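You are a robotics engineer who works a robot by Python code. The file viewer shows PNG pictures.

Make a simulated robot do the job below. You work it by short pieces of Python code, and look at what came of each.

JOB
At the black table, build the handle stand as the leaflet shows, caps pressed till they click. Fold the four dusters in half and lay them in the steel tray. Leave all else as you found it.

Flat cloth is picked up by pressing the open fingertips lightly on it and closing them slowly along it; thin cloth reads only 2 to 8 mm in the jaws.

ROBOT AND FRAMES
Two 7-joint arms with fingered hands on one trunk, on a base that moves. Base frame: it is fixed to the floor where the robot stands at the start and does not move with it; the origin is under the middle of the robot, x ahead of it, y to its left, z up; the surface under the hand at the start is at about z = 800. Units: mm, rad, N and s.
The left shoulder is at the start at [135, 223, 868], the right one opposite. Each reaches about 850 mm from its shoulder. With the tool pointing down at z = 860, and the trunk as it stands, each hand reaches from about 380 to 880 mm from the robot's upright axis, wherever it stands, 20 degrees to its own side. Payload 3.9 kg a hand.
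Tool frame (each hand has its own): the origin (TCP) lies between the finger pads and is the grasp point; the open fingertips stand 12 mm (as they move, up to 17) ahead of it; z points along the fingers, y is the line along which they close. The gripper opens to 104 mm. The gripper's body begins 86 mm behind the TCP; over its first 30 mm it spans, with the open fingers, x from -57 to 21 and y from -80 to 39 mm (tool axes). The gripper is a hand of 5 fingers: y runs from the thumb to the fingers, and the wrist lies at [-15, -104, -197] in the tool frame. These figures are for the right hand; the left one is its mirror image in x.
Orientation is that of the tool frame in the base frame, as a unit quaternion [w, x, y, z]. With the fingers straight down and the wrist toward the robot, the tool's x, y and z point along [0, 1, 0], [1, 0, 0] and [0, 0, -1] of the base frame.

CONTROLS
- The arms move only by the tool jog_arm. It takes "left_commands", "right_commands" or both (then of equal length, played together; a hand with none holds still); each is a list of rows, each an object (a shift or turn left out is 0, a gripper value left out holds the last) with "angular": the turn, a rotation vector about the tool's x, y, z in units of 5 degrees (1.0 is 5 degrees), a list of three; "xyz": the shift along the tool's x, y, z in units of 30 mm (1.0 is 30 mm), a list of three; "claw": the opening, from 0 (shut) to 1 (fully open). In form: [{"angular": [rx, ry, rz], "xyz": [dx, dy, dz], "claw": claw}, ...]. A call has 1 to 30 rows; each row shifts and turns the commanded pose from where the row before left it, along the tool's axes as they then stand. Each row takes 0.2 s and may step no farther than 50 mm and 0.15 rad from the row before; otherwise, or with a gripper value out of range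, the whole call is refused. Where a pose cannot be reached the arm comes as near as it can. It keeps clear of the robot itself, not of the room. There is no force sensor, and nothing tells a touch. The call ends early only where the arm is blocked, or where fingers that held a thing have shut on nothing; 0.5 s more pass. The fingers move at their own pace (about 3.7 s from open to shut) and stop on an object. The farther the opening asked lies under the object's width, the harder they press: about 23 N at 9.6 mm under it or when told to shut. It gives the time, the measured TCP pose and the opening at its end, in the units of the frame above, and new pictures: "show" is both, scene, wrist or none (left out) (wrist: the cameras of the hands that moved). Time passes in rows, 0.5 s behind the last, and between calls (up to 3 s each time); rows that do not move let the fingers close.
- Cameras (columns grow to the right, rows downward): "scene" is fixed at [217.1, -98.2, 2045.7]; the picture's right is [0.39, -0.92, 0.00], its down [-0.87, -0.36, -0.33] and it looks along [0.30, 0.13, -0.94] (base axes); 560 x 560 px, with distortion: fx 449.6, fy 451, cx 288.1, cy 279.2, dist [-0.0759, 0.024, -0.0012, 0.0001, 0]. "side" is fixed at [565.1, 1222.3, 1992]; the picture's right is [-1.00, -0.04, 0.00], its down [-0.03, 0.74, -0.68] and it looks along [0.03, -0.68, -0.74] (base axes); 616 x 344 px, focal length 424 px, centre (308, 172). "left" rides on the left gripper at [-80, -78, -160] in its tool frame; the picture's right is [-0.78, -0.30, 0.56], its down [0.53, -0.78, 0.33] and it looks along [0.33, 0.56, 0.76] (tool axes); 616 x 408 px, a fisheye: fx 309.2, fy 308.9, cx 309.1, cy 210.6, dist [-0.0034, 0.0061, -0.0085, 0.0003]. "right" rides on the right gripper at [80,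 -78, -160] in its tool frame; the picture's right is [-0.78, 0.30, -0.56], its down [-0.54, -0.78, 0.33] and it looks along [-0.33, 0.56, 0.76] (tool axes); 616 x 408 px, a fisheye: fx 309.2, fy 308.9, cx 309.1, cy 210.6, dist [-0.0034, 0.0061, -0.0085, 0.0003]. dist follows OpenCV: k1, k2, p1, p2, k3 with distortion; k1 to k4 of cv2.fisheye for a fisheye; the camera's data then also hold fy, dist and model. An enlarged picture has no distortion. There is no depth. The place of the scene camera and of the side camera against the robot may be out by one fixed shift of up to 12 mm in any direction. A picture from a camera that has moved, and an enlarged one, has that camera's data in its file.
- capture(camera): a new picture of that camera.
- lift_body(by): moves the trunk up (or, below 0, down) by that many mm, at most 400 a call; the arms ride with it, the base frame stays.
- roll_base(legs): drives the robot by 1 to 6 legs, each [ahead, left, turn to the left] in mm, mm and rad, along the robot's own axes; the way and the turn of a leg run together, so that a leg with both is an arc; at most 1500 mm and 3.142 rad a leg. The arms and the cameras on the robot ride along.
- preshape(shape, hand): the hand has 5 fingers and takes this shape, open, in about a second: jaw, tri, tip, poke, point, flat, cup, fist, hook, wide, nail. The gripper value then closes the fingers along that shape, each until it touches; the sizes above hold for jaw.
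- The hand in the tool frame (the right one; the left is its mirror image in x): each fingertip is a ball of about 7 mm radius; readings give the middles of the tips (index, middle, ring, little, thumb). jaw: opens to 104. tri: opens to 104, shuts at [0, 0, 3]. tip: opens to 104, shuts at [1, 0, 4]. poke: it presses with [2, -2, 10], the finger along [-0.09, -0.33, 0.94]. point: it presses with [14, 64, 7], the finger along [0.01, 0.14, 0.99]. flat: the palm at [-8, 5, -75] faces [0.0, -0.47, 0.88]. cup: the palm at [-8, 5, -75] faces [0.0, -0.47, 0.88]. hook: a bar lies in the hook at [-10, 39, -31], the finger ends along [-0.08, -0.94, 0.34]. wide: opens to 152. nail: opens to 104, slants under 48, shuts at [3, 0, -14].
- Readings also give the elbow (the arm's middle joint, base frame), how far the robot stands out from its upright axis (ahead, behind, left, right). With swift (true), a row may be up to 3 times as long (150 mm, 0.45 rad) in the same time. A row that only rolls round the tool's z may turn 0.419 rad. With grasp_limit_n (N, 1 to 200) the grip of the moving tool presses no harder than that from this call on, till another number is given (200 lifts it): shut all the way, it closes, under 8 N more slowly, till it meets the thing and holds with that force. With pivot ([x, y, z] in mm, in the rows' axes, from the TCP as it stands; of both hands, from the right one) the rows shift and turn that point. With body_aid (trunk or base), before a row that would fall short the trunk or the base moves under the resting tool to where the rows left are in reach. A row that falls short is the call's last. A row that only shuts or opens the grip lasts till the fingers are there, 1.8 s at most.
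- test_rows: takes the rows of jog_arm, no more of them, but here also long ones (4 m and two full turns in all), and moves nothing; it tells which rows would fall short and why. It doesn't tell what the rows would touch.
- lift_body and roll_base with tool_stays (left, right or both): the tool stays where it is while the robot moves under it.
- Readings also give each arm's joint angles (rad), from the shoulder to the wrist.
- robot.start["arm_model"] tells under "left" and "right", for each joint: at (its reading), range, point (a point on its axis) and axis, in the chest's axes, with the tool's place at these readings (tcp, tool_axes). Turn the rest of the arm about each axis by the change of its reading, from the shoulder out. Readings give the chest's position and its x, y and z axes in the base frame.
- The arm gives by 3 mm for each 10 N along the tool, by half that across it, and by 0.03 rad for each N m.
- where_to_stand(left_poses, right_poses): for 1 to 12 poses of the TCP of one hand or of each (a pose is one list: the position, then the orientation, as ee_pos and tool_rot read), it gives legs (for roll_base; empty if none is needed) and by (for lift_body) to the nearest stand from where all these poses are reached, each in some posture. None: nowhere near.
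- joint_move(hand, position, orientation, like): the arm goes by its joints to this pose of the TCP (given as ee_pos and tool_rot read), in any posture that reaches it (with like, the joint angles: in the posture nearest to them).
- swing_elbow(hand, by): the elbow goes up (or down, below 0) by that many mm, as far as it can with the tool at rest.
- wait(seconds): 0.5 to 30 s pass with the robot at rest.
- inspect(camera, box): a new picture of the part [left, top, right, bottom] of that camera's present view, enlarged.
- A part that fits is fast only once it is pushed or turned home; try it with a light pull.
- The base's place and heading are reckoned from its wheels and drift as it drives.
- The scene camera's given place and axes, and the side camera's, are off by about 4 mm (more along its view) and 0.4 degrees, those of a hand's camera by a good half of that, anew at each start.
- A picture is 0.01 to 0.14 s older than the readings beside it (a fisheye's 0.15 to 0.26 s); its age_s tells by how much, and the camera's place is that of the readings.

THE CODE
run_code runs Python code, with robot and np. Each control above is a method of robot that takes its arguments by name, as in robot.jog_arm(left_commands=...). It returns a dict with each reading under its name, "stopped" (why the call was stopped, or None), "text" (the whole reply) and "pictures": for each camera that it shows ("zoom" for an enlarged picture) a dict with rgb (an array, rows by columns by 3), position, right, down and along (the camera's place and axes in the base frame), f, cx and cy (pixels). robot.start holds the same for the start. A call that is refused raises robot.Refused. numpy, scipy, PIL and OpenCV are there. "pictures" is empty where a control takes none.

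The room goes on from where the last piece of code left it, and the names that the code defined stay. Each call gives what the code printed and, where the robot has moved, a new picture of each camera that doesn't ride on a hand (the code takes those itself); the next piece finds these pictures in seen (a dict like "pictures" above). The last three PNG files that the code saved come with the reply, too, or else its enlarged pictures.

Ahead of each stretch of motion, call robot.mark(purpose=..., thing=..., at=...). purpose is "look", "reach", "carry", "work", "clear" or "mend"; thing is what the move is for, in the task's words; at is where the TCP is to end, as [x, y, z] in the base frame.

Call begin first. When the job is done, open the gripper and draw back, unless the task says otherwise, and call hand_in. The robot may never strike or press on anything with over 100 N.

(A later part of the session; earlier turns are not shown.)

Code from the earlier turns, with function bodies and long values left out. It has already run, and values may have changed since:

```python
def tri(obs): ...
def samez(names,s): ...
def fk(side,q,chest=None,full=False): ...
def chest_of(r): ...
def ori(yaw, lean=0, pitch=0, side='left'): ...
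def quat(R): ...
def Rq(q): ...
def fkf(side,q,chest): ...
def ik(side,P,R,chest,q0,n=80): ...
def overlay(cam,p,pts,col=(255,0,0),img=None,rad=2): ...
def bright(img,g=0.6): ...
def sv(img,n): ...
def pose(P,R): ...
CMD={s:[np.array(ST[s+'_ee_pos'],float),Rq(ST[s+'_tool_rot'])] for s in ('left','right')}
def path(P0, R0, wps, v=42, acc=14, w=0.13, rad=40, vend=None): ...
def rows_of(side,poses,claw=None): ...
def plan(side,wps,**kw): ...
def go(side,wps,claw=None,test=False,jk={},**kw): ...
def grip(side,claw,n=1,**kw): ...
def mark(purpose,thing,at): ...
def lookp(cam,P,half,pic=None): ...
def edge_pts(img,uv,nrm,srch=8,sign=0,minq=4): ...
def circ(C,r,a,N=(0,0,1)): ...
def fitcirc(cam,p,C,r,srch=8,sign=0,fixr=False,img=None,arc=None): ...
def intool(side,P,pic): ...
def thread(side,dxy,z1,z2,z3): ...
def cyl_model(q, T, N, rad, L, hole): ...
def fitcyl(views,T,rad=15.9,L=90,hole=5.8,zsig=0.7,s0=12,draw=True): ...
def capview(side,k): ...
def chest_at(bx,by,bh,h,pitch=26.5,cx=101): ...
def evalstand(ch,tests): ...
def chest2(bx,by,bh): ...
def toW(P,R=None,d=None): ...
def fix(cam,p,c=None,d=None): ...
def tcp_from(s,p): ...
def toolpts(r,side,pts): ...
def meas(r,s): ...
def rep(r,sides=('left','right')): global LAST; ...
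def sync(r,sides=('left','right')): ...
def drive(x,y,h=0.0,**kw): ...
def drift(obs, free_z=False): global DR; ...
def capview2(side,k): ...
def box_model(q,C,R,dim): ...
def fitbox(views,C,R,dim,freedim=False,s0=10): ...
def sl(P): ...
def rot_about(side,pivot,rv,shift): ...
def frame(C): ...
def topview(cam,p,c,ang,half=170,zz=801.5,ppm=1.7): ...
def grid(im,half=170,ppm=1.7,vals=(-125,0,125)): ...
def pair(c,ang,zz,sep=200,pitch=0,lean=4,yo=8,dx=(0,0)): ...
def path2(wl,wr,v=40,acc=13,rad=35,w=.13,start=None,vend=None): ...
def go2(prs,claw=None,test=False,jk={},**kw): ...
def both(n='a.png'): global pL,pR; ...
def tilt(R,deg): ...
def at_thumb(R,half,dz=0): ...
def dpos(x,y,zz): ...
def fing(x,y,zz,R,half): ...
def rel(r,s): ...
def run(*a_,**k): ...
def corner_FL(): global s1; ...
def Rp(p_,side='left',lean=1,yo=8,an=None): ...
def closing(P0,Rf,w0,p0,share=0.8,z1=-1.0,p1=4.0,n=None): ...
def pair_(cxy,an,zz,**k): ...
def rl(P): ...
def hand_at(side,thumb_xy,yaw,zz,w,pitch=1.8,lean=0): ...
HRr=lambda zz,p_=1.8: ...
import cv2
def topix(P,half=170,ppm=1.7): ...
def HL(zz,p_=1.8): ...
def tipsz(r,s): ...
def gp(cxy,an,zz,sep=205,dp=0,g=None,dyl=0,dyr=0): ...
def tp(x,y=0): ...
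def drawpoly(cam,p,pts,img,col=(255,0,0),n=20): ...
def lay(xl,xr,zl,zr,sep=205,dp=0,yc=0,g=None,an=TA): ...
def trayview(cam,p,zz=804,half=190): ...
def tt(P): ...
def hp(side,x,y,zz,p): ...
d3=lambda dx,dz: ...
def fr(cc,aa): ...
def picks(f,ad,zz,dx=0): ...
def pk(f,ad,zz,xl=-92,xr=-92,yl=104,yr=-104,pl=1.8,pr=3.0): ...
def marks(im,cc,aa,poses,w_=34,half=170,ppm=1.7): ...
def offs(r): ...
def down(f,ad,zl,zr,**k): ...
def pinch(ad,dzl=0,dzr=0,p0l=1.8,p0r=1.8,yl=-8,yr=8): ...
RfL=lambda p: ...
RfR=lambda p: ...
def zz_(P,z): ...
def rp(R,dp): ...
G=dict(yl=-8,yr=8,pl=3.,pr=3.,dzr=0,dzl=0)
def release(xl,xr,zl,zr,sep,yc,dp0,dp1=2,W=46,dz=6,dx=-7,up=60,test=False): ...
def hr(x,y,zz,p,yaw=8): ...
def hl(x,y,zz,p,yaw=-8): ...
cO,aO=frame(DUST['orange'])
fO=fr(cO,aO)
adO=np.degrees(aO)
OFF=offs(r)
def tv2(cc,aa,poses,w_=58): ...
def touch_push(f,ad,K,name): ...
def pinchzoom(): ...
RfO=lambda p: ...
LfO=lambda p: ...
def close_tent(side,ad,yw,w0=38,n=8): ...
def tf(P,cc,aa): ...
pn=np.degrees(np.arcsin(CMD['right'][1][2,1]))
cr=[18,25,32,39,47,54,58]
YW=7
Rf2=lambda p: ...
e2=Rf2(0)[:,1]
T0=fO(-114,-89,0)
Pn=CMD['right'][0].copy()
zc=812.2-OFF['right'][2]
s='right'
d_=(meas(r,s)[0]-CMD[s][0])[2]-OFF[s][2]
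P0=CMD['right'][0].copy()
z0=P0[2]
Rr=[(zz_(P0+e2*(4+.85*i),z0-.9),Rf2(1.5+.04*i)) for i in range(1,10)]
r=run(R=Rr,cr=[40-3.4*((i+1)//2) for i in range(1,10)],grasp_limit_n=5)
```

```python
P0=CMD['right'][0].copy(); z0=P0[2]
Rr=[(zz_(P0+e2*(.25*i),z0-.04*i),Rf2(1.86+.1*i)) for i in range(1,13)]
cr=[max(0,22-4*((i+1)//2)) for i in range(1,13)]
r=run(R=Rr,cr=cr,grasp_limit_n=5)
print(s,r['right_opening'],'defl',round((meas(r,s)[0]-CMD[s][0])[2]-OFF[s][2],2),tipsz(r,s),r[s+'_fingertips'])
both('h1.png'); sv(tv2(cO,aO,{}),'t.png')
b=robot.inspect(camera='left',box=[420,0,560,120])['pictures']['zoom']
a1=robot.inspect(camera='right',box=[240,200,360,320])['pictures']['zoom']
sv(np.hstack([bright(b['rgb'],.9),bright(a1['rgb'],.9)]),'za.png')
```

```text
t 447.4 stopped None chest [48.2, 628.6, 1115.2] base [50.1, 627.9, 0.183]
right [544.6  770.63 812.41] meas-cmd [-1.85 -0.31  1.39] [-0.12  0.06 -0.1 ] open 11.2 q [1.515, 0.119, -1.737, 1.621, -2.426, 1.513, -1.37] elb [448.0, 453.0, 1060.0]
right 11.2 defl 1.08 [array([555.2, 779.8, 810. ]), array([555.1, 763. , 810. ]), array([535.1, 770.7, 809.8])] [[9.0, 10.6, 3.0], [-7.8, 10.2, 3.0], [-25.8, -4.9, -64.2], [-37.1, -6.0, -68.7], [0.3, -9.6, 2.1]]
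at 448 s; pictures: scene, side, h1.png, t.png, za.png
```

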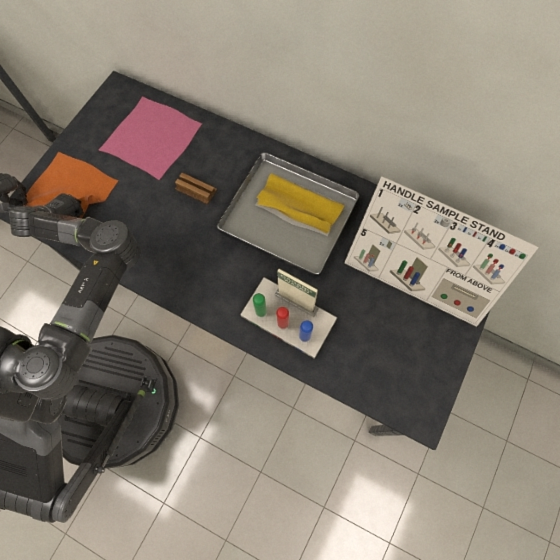

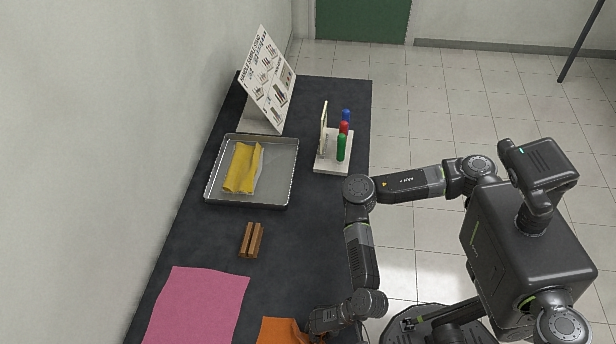

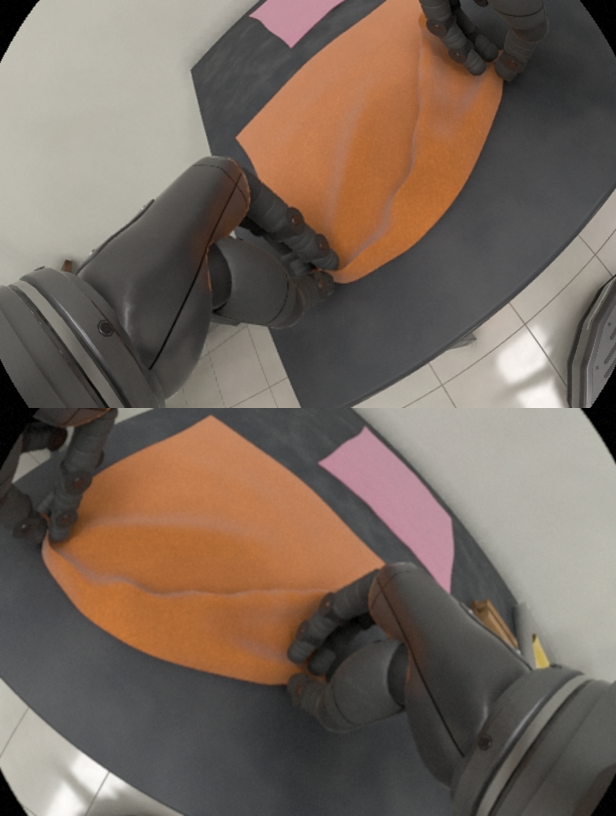

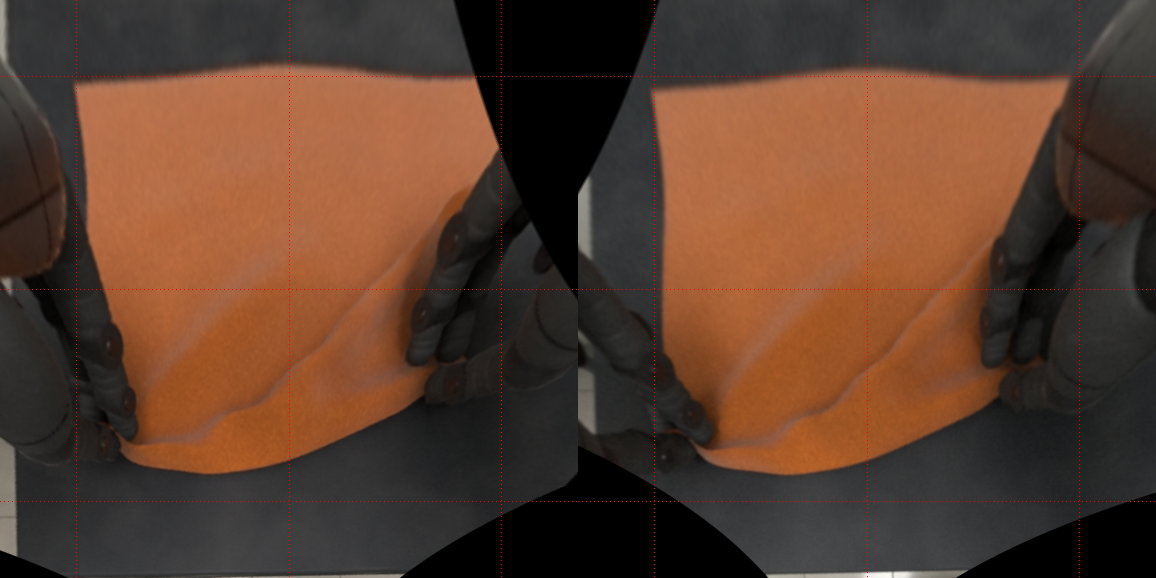

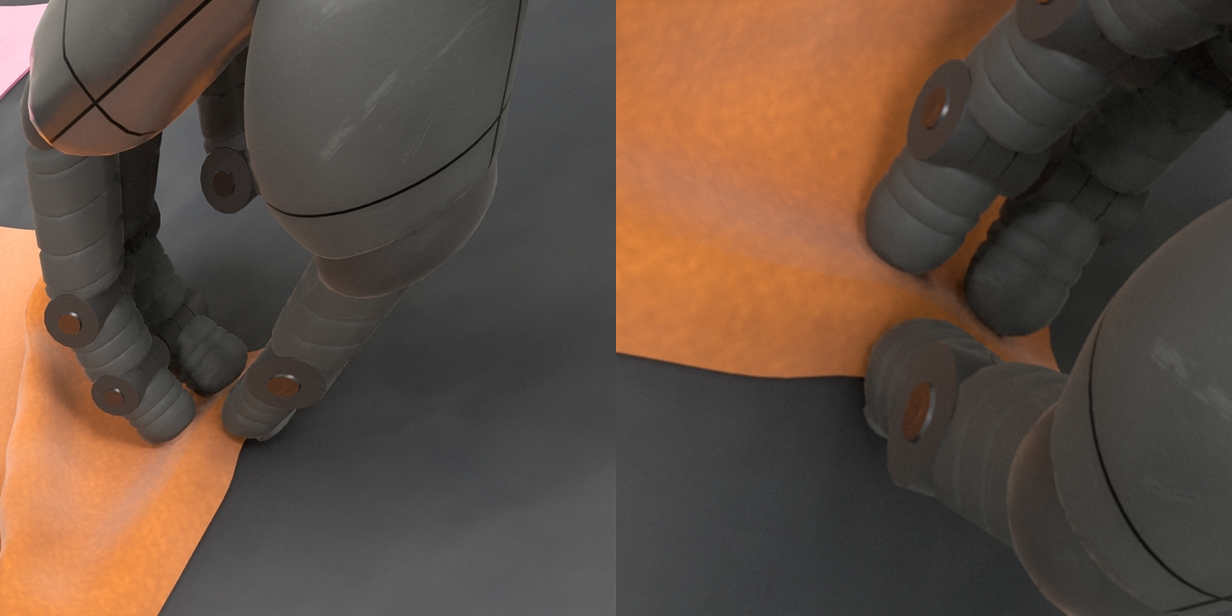

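```python
P0=CMD['right'][0].copy()
r=run(R=[(P0+[0,0,-.05*i],Rf2(3.06)) for i in range(1,6)],cr=0,grasp_limit_n=7)
print(s,r['right_opening'],'defl',round((meas(r,s)[0]-CMD[s][0])[2]-OFF[s][2],2),tipsz(r,s),r[s+'_fingertips'])
both('h1.png')
b=robot.inspect(camera='left',box=[440,20,560,110])['pictures']['zoom']
a1=robot.inspect(camera='right',box=[240,220,340,320])['pictures']['zoom']
sv(np.hstack([bright(b['rgb'],.9),bright(a1['rgb'],.9)]),'za.png')
```

```text
t 449.1 stopped None chest [48.4, 628.4, 1115.2] base [50.1, 627.9, 0.183]
right [545.6  770.22 812.21] meas-cmd [-0.85 -0.71  1.44] [-0.11 -0.1  -0.18] open 7.9 q [1.515, 0.119, -1.737, 1.62, -2.426, 1.513, -1.37] elb [448.0, 454.0, 1060.0]
right 7.9 defl 1.13 [array([554.6, 777.5, 809.5]), array([552.2, 761. , 810.4]), array([540.7, 770. , 810.2])] [[7.1, 9.0, 3.2], [-9.3, 6.3, 2.2], [-25.1, -4.7, -65.2], [-37.8, -5.1, -69.7], [-0.1, -5.0, 1.7]]
at 449 s; pictures: scene, side, h1.png, za.png
```

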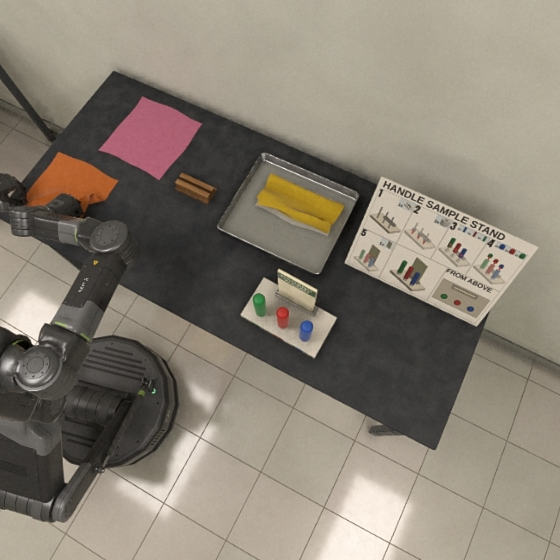

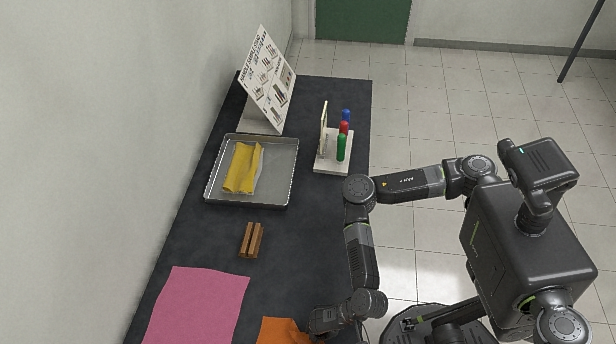

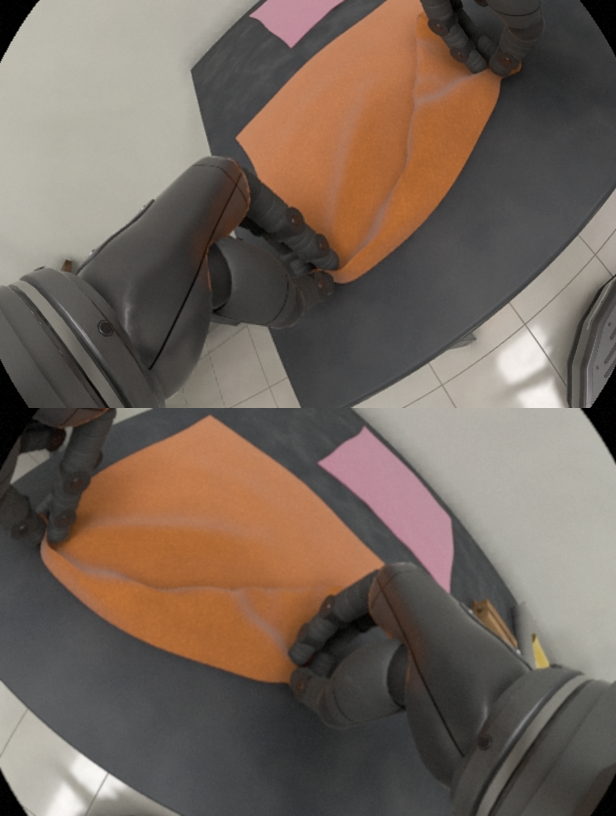

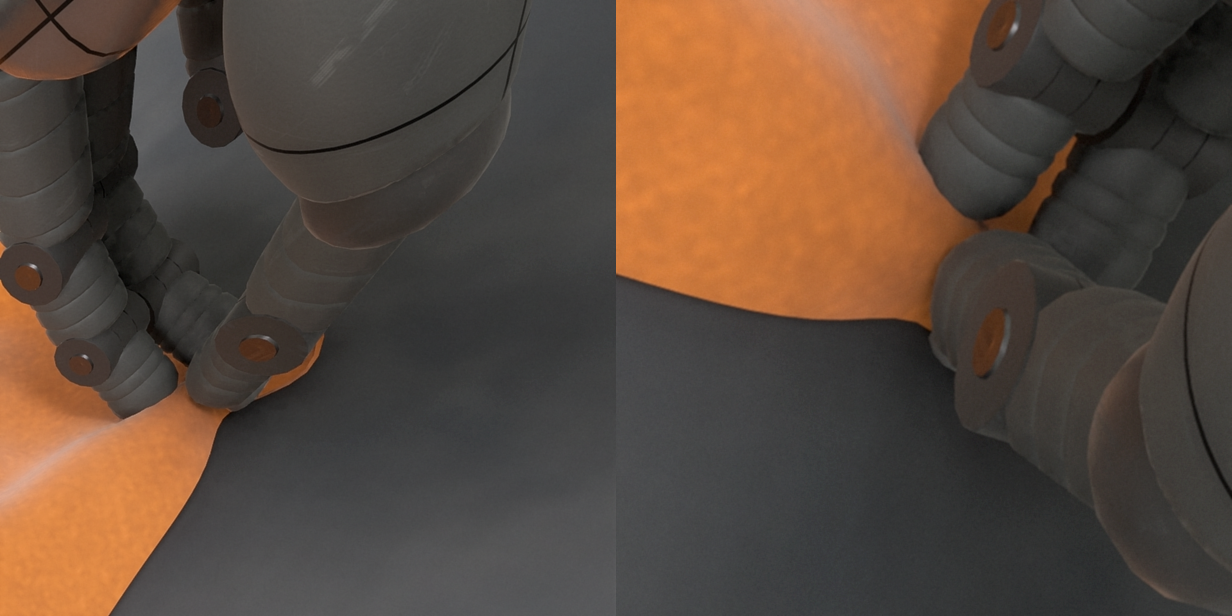

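```python
PL1,RL1=CMD['left']; PR1,RR1=CMD['right']
mark('carry','orange duster',PL1+[0,0,30])
r=run(R=[(PR1,RR1)]*2+[(PR1+[0,0,d],RR1) for d in(1.5,4,9,17,26,32)],cr=0,grasp_limit_n=12)
print(r['right_opening'],r['right_fingertips'])
both('h1.png')
b=robot.inspect(camera='left',box=[440,0,580,110])['pictures']['zoom']
a1=robot.inspect(camera='right',box=[240,220,340,320])['pictures']['zoom']
sv(np.hstack([bright(b['rgb'],.9),bright(a1['rgb'],.9)]),'za.png')
```

```text
t 450.9 stopped stopped in row 8 (right hand): the held thing left the tool; the commanded pose is now the measured one chest [48.5, 628.7, 1115.2] base [50.1, 627.9, 0.183]
right [544.1  770.93 837.91] meas-cmd [-2.35 -0.01 -4.86] [-0.12  0.06 -0.1 ] open 0.0 q [1.557, 0.124, -1.705, 1.648, -2.382, 1.546, -1.386] elb [450.0, 452.0, 1074.0]
0.0 [[8.9, 5.6, 4.3], [-9.5, 4.0, 4.4], [-25.1, -6.7, -58.4], [-35.5, -7.0, -64.3], [1.1, -4.4, 3.2]]
at 452 s; pictures: scene, side, h1.png, za.png
```

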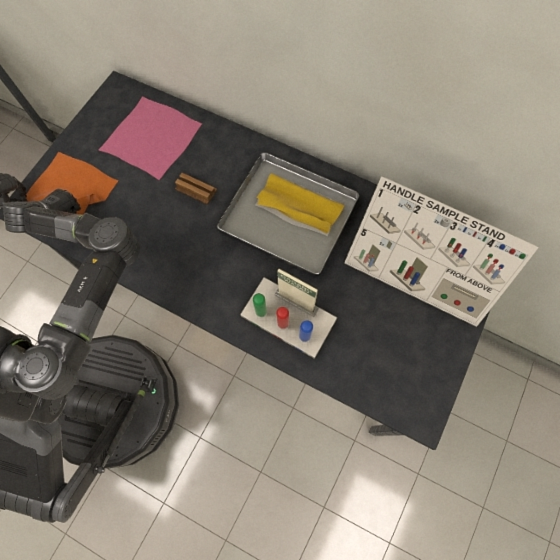

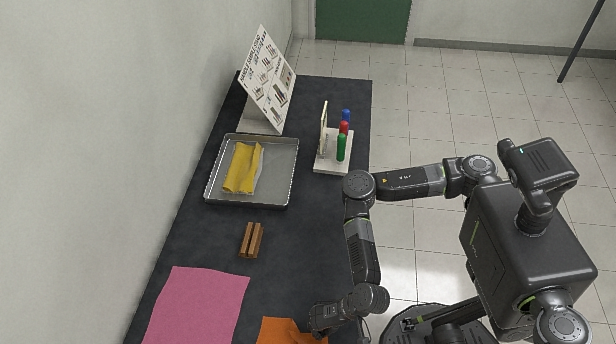

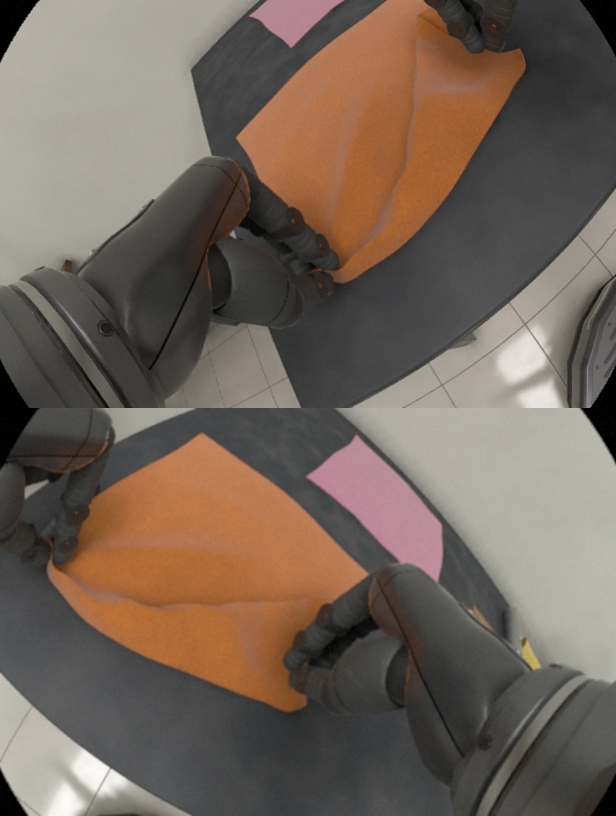

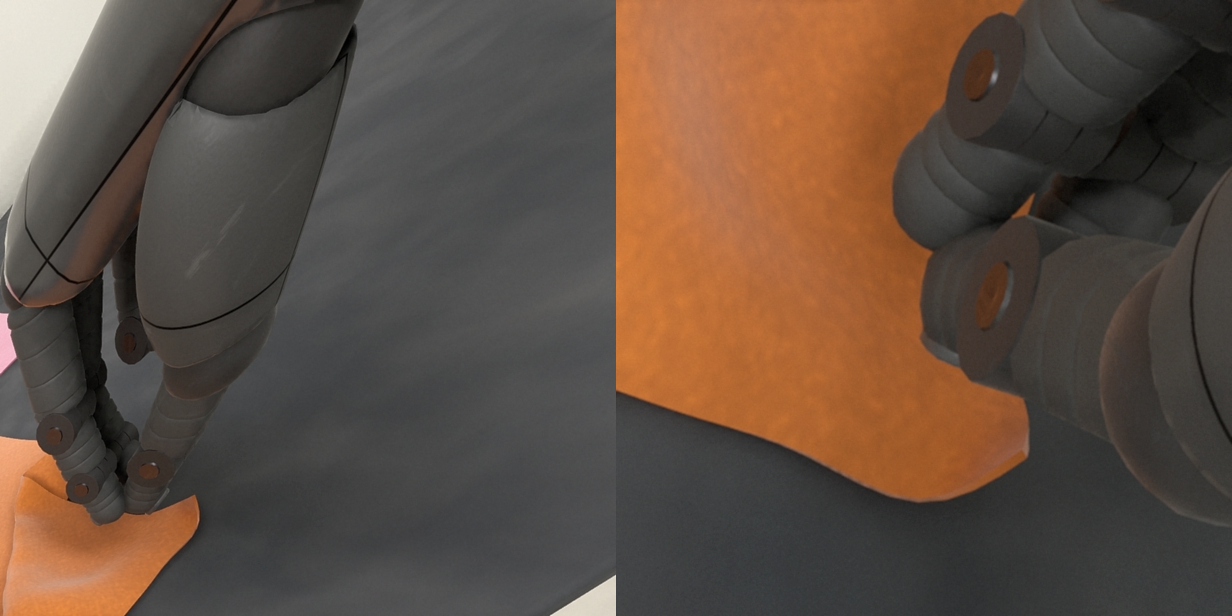

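```python
PL1,RL1=CMD['left']; print(tf(PL1,cO,aO),tf(CMD['right'][0],cO,aO))
mark('mend','orange duster',fO(-68,62,968))
w=[dict(left=(fO(-88,100,850),RL1),right=(fO(-85,-88,852),ori(adO+10,0,3,'right'))),dict(left=(fO(-68,62,968),RL1),right=(fO(-112,-86,850),ori(adO+12,0,3,'right')))]
L,Rr=None,None
import inspect as _i
out=path2([x['left'] for x in w],[x['right'] for x in w],v=22,acc=6,rad=25); print(type(out),len(out),len(out[0]))
L,Rr=out
run(L=L,R=Rr,cl=0,cr=46,test=True)
```

```text
[-88.1 101.7 815.1] [-54.2 -81.6 837.9]
<class 'list'> 2 11
every row is in reach
left fingertips at the last pose, as now bent (base frame): [[540.0, 905.0, 964.0], [544.0, 921.0, 964.0], [539.0, 940.0, 1033.0], [541.0, 952.0, 1038.0], [533.0, 916.0, 964.0]]
right fingertips at the last pose, as now bent (base frame): [[487.0, 781.0, 846.0], [488.0, 763.0, 846.0], [477.0, 745.0, 909.0], [477.0, 734.0, 915.0], [479.0, 772.0, 846.0]] rows 11
at 452 s; pictures: scene, side
```

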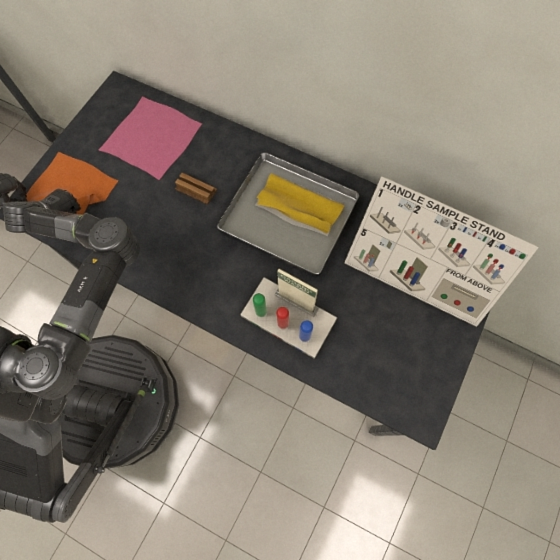

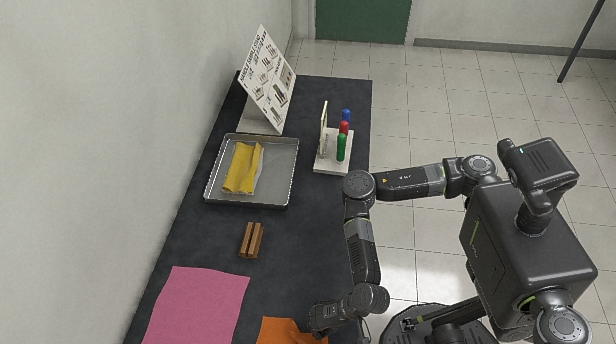

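```python
r=run(L=L,R=Rr,cl=0,cr=46,grasp_limit_n=200)
r=robot.wait(seconds=0.5)
both('h1.png')
e=robot.inspect(camera='scene',box=[0,130,130,260])['pictures']['zoom']; sv(bright(e['rgb'],.9),'zc.png')
```

```text
t 454.7 stopped None chest [48.8, 628.3, 1115.1] base [50.1, 627.9, 0.183]
left [545.14 914.43 967.91] meas-cmd [ 0.56 -0.77 -0.09] [0. 0. 0.] open 0.0 q [1.637, 0.96, -1.381, 1.894, 1.246, -1.129, 0.569] elb [201.0, 1143.0, 1110.0]
right [486.3  772.32 850.01] meas-cmd [0.2  0.02 0.01] [-0.1   0.15  0.01] open 45.2 q [1.576, 0.122, -1.705, 1.838, -2.37, 1.625, -1.323] elb [451.0, 453.0, 1081.0]
at 455 s; pictures: scene, side, h1.png, zc.png
```

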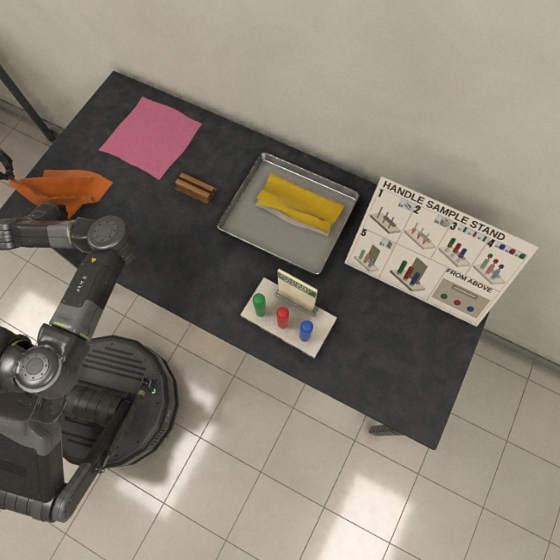

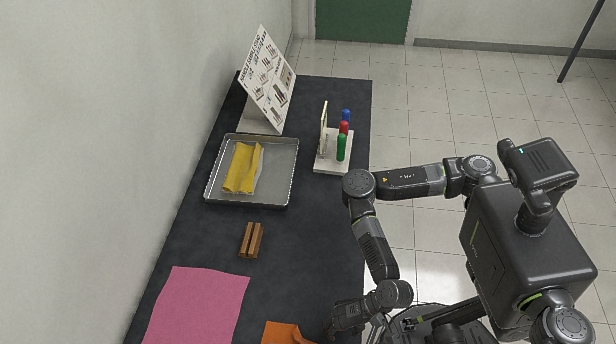

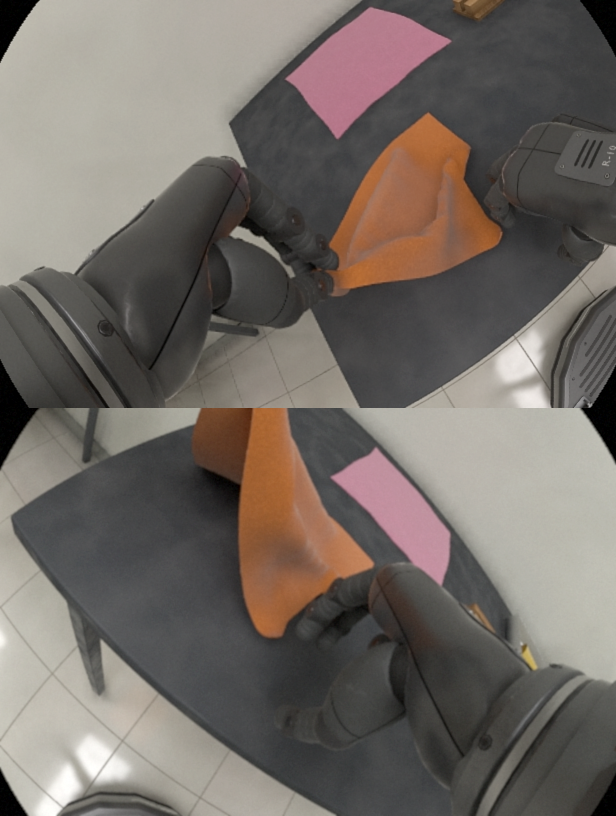

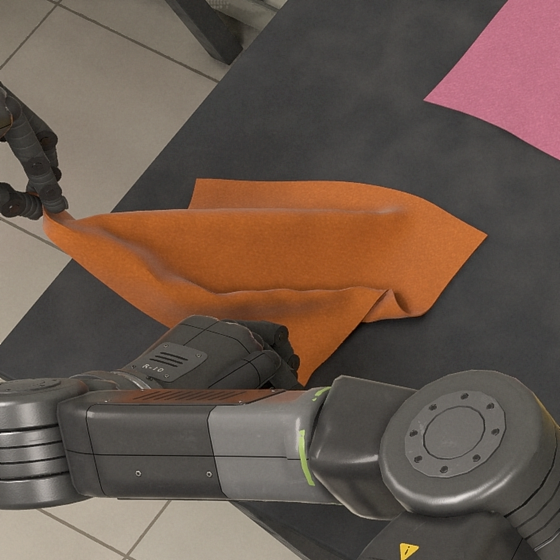

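```python
a1=robot.inspect(camera='right',box=[200,70,350,245])['pictures']['zoom']
b=robot.inspect(camera='left',box=[390,170,530,300])['pictures']['zoom']
def omask(rgb):
    f=rgb.astype(float); return ((f[...,0]-f[...,2])>0.33*f[...,0])&(f[...,0]>45)&(f[...,0]>1.25*f[...,1])
def contour(p,mk=omask):
    m=cv2.morphologyEx(mk(p['rgb']).astype(np.uint8),cv2.MORPH_OPEN,np.ones((3,3),np.uint8))
    cs,_=cv2.findContours(m,cv2.RETR_EXTERNAL,cv2.CHAIN_APPROX_NONE); return max(cs,key=len)[:,0,:].astype(float)
ca,cb=contour(a1),contour(b)
ia=a1['rgb'].copy(); ib=b['rgb'].copy()
for im,cc_ in((ia,ca),(ib,cb)):
    for u,v in cc_[::6]: cv2.circle(im,(int(u),int(v)),1,(0,255,255),-1)
sv(np.hstack([ib,ia]),'za.png')
```

```text
at 455 s; pictures: za.png
```

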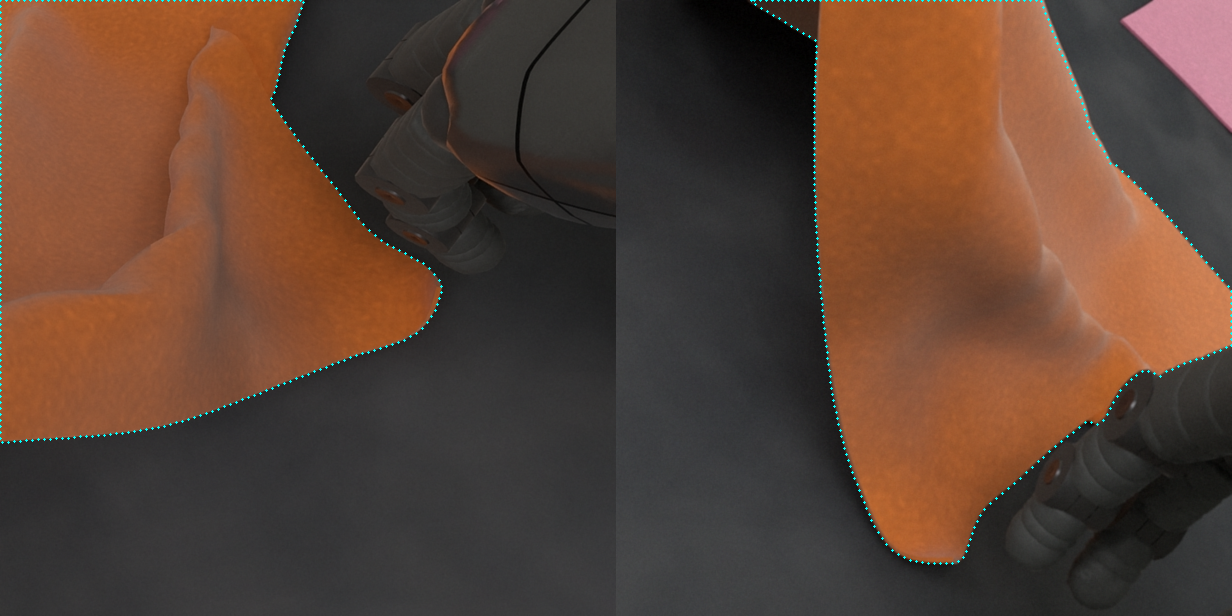

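```python
fa,fb=fix('right',a1),fix('left',b)
eb=cb[(cb[:,1]>280)&(cb[:,0]>2)]; ea=ca[(ca[:,0]<345)&(ca[:,1]>45)&((ca[:,0]<300)|(ca[:,1]>540))]
for k in range(0,len(eb),40):
    u,v=eb[k]; best=None
    for uu,vv in ea[::3]:
        P,e_=tri([(fb,u,v),(fa,uu,vv)])
        if 790<P[2]<980 and (best is None or e_[0]<best[0]): best=(e_[0],P)
    if best: print(u,v,tf(best[1],cO,aO),round(best[0],2))
print('corner',tf(tri([(fb,441,287),(fa,345,560)])[0],cO,aO))
```

```text
3.0 442.0 [-70.1  34.4 885.5] 8.54
43.0 439.0 [-77.9  28.2 891.8] 5.02
83.0 436.0 [-85.6  22.4 898.5] 1.84
123.0 433.0 [-90.7  16.6 898.7] 0.03
163.0 426.0 [-89.9   9.9 884.5] 0.01
203.0 414.0 [-87.9   1.8 867.9] 0.01
243.0 399.0 [-85.1  -7.6 849.7] 0.02
283.0 383.0 [-82.3 -18.1 831.2] 0.14
323.0 368.0 [-80.7 -29.5 816. ] 0.1
363.0 353.0 [-80.8 -40.8 806.6] 0.18
403.0 340.0 [-82.9 -51.1 803.2] 0.19
436.0 307.0 [-81.7 -62.6 807.4] 0.12
corner [-80.5 -66.2 816.3]
at 455 s; pictures: none, as the robot has not moved
```

```python
def by_thumb(f,ad,x,y,zz,yaw,p,w,side='right'):
    R=ori(ad+yaw,0,p,side); return (f(x,y,zz)-R@np.array([0,-(w/2+7.5),3.]),R)
W=44
wp=[by_thumb(fO,adO,-108,-34,832,-8,15,W),by_thumb(fO,adO,-100,-24,813.5,-10,16,W),by_thumb(fO,adO,-71,-24,813,-10,16,W)]
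go('right',wp,claw=W,test=True,v=16,acc=6,rad=8)
mark('mend','orange duster',wp[-1][0])
r=go('right',wp,claw=W,v=16,acc=6,rad=8)
both('h1.png')
a1=robot.inspect(camera='right',box=[220,170,380,350])['pictures']['zoom']
b=robot.inspect(camera='left',box=[410,170,560,310])['pictures']['zoom']
sv(np.hstack([bright(b['rgb'],.9),bright(a1['rgb'],.9)]),'za.png')
```

```text
every row is in reach
right fingertips at the last pose, as now bent (base frame): [[588.0, 822.0, 828.0], [583.0, 805.0, 828.0], [528.0, 803.0, 874.0], [523.0, 793.0, 881.0], [528.0, 829.0, 812.0]] rows 9
t 457.6 stopped None chest [48.6, 629.1, 1115.3] base [50.1, 627.9, 0.183]
right [559.98 822.2  824.31] meas-cmd [ 0.42 -0.27  0.3 ] [-0.17  0.18  0.05] open 43.6 q [1.466, -0.19, -1.749, 1.286, -2.571, 1.758, -1.182] elb [418.0, 550.0, 1046.0]
at 458 s; pictures: scene, side, h1.png, za.png
```

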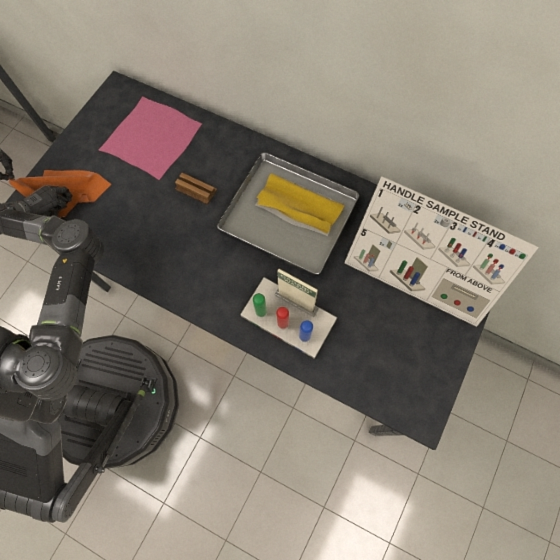

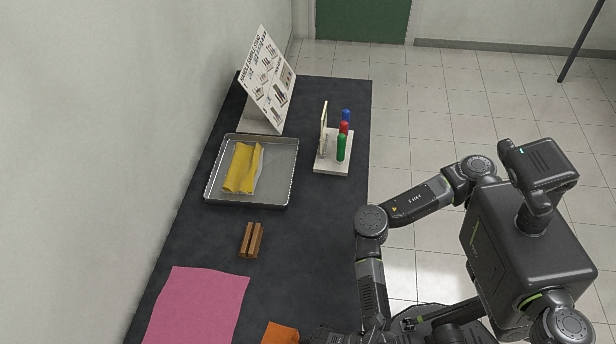

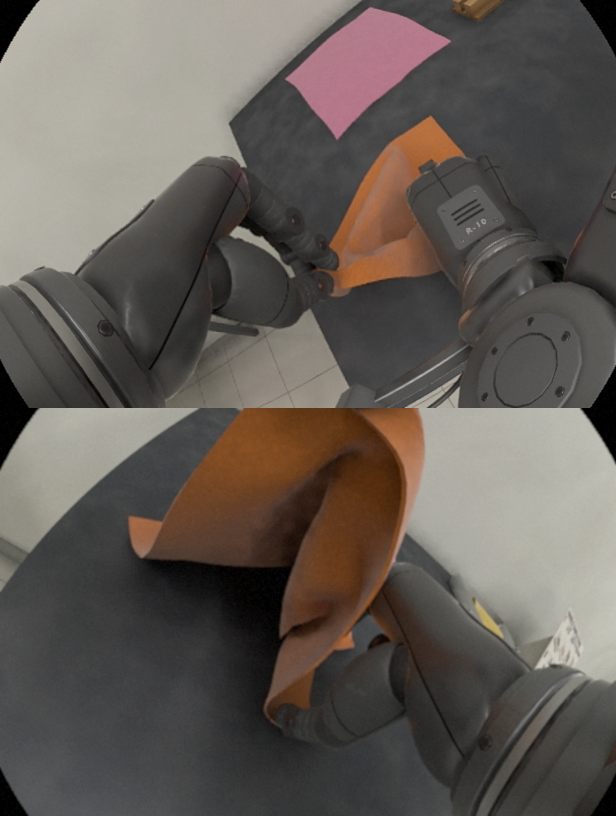

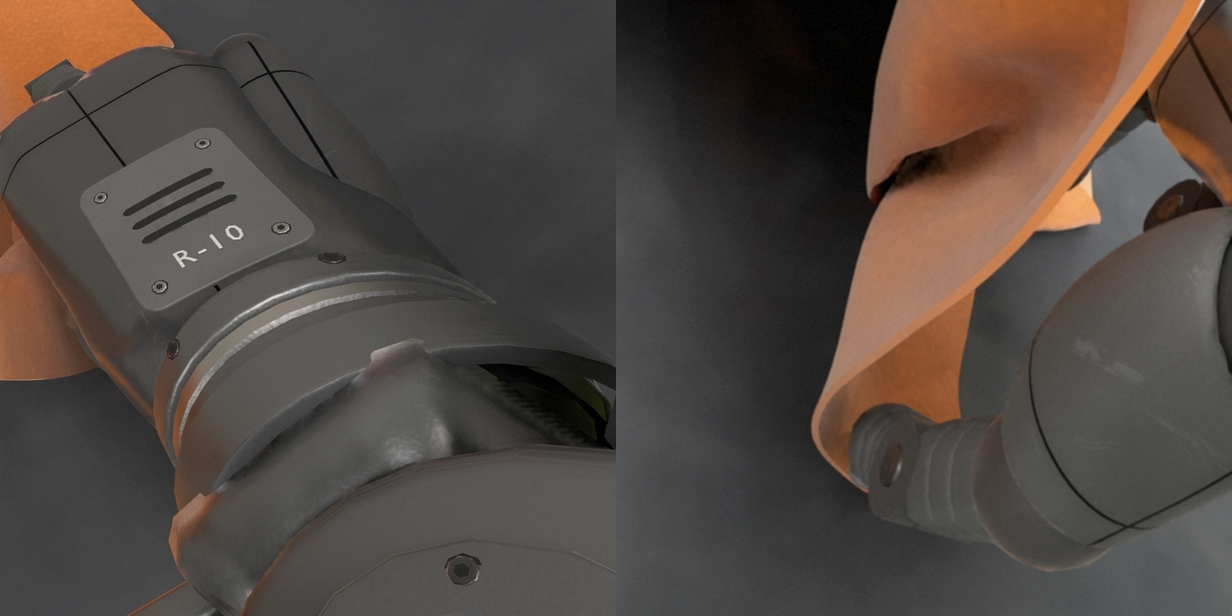

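```python
OFF['right']=offs(r)['right']
q=by_thumb(fO,adO,-71,-25,808.6-OFF['right'][2],-10,10,W)
r=run(R=[by_thumb(fO,adO,-71,-24.5,811.5,-10,13,W),q],cr=W)
d_=(meas(r,'right')[0]-CMD['right'][0])[2]-OFF['right'][2]; print('defl',d_,[tf(x,cO,aO) for x in tipsz(r,'right')])
zt=808.6-OFF['right'][2]+np.clip(d_-1.5,-1,1)
n=12; ts=[0.5-0.5*np.cos(np.pi*i/n) for i in range(1,n+1)]
Rr=[by_thumb(fO,adO,-71-64*t,-25-79*t,zt,-10+17*t,10-2*t,W) for t in ts]
L=[(fO(-68-42*t,62+20*t,968-85*t),RL1) for t in ts]
r=run(L=L,R=Rr,cl=0,cr=W)
print('defl',(meas(r,'right')[0]-CMD['right'][0])[2]-OFF['right'][2])
both('h1.png'); sv(tv2(cO,aO,{}),'t.png')
```

```text
t 458.6 stopped None chest [48.2, 629.0, 1115.3] base [50.1, 627.9, 0.183]
right [560.58 821.6  818.51] meas-cmd [0.16 0.39 2.13] [ 0.41  0.12 -0.03] open 43.9 q [1.457, -0.159, -1.698, 1.272, -2.508, 1.707, -1.222] elb [421.0, 541.0, 1044.0]
defl 1.8330931618174873 [array([-12.5, -26.1, 819. ]), array([-15.9, -44.1, 819.4]), array([-71.6, -24.9, 810.5])]
t 461.5 stopped None chest [48.3, 628.7, 1115.5] base [50.1, 627.9, 0.183]
left [504.68 938.39 882.61] meas-cmd [-0.1  -0.88 -0.39] [ 0.07 -0.09  0.  ] open 0.0 q [1.449, 1.114, -1.435, 2.023, 1.08, -0.956, 0.609] elb [152.0, 1162.0, 1080.0]
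right [491.08 757.51 817.51] meas-cmd [0.86 0.19 1.8 ] [ 0.16 -0.03 -0.17] open 44.6 q [1.525, 0.115, -1.803, 1.85, -2.506, 1.674, -1.173] elb [448.0, 454.0, 1062.0]
defl 1.5006338156644006
at 462 s; pictures: scene, side, h1.png, t.png
```

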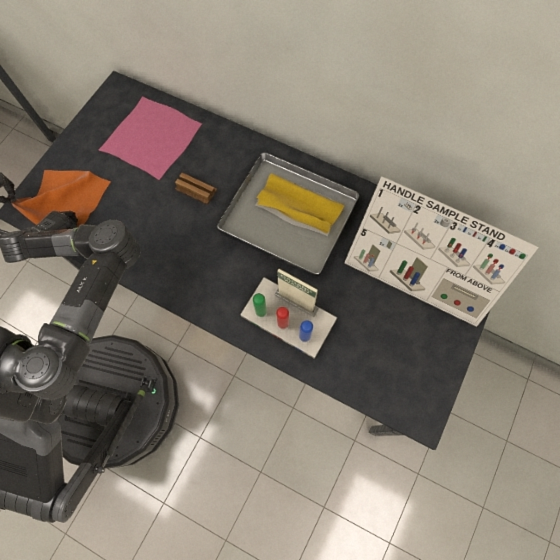

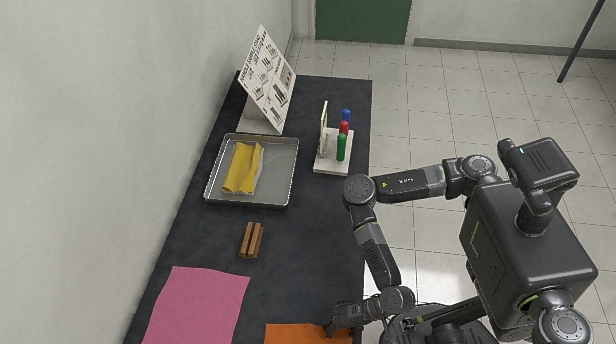

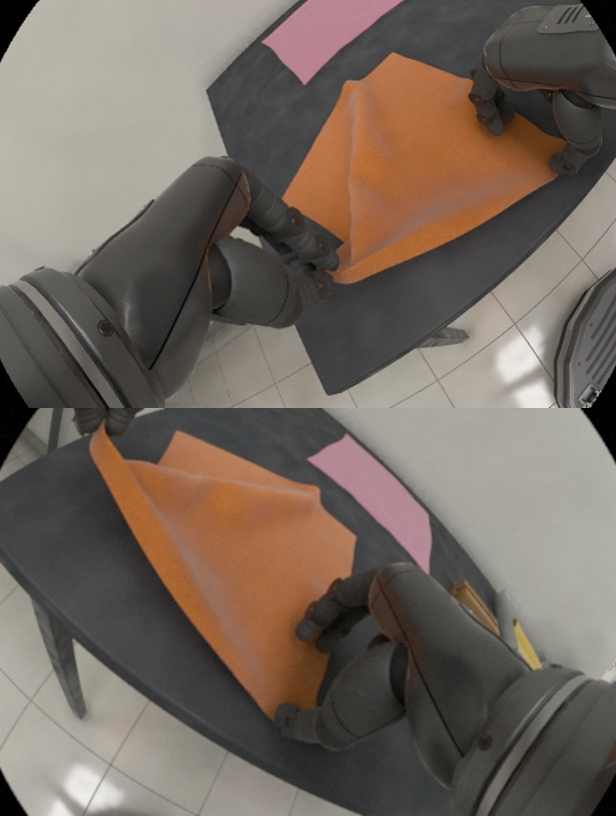

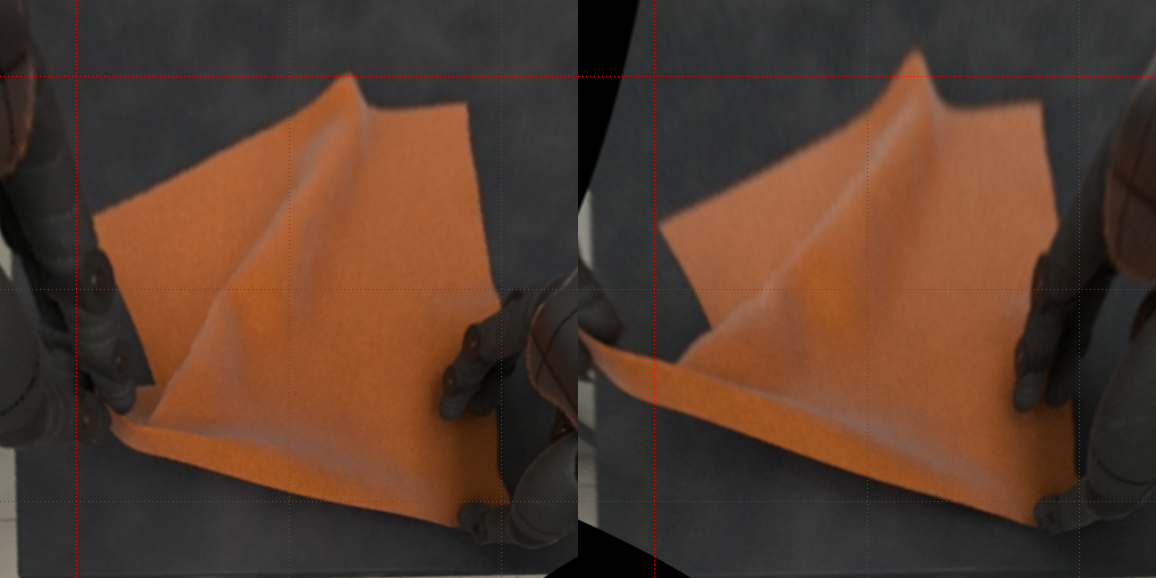

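```python
both('h1.png')
print(CMD)
```

```text
{'left': [array([504.77, 939.27, 883.  ]), array([[ 0.24,  0.97,  0.05],
       [ 0.97, -0.24, -0.01],
       [ 0.  ,  0.05, -1.  ]])], 'right': [array([490.22, 757.32, 815.71]), array([[-0.02,  0.99,  0.14],
       [ 1.  ,  0.02,  0.  ],
       [ 0.  ,  0.14, -0.99]])]}
at 462 s; pictures: h1.png
```

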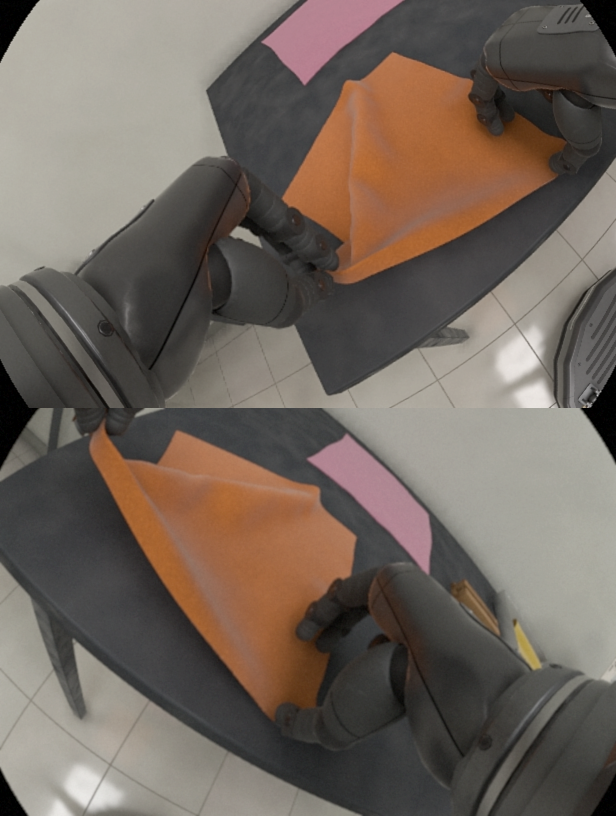

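```python
a=robot.inspect(camera='right',box=[200,170,380,350])['pictures']['zoom']
b=robot.inspect(camera='left',box=[440,60,610,230])['pictures']['zoom']
rs=lambda x: cv2.resize(bright(x['rgb'],.9),(600,600))
sv(np.hstack([rs(a),rs(b)]),'za.png')
print(OFF,G,cO,adO)
```

```text
{'left': array([ 0.73, -0.12,  0.51]), 'right': array([ 0.42, -0.27,  0.3 ])} {'yl': -8, 'yr': 8, 'pl': 3.0, 'pr': 3.0, 'dzr': 0, 'dzl': 0} [606.09 846.75 801.  ] -5.69725738094344
at 462 s; pictures: za.png
```

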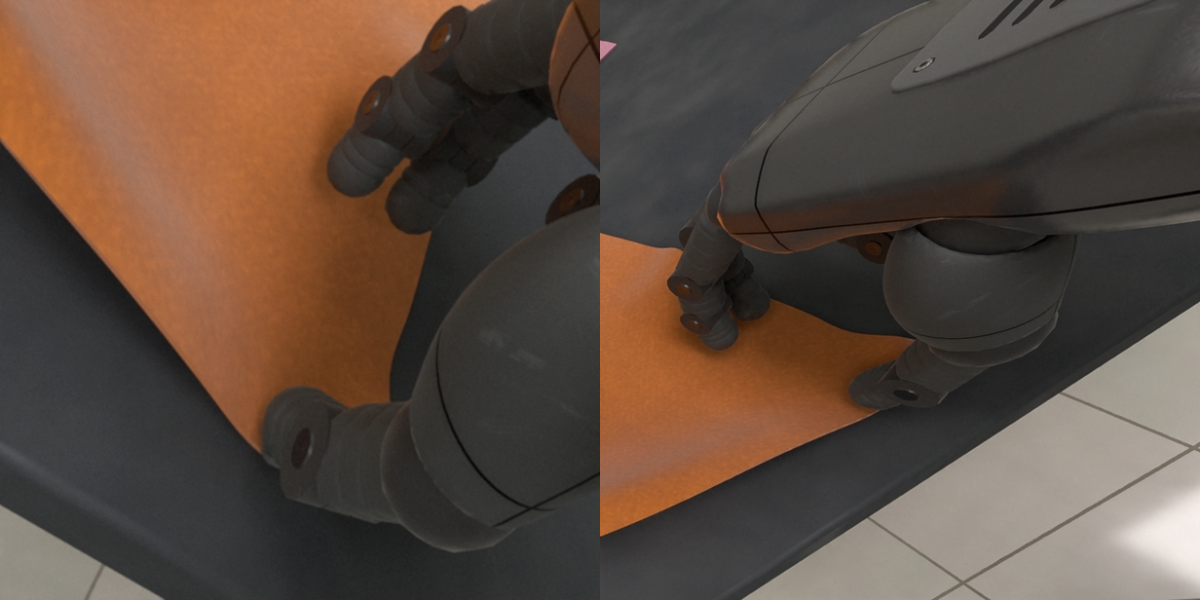

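```python
P0,R0=CMD['right']; th=P0+R0@np.array([0,-29.5,3.]); print(tf(th,cO,aO),th)
x0,y0=tf(th,cO,aO)[:2]
mark('mend','orange duster',by_thumb(fO,adO,x0+16,y0,808.6,7,1.4,28)[0])
r=run(R=[by_thumb(fO,adO,x0,y0,808.6,7,p_,44) for p_ in (5.5,3,1.8,1.2)],cr=44)
print('defl',(meas(r,'right')[0]-CMD['right'][0])[2]-OFF['right'][2],tipsz(r,'right'),r['right_fingertips'])
```

```text
[-135.  -104.   808.6] [461.43 756.67 808.64]
t 462.8 stopped None chest [48.4, 628.6, 1115.4] base [50.1, 627.9, 0.183]
right [491.28 756.81 813.21] meas-cmd [ 0.42 -0.52  0.99] [-0.1   0.15 -0.1 ] open 45.9 q [1.52, 0.14, -1.752, 1.803, -2.395, 1.613, -1.253] elb [449.0, 447.0, 1062.0]
defl 0.697943647432794 [array([520.1, 766.1, 809.2]), array([520.3, 747.7, 809.8]), array([459.4, 754.8, 811.2])] [[8.7, 28.9, 4.5], [-9.7, 28.8, 4.0], [-25.1, -7.4, -54.4], [-36.1, -8.2, -61.4], [-1.3, -31.9, 1.4]]
at 463 s; pictures: scene, side
```

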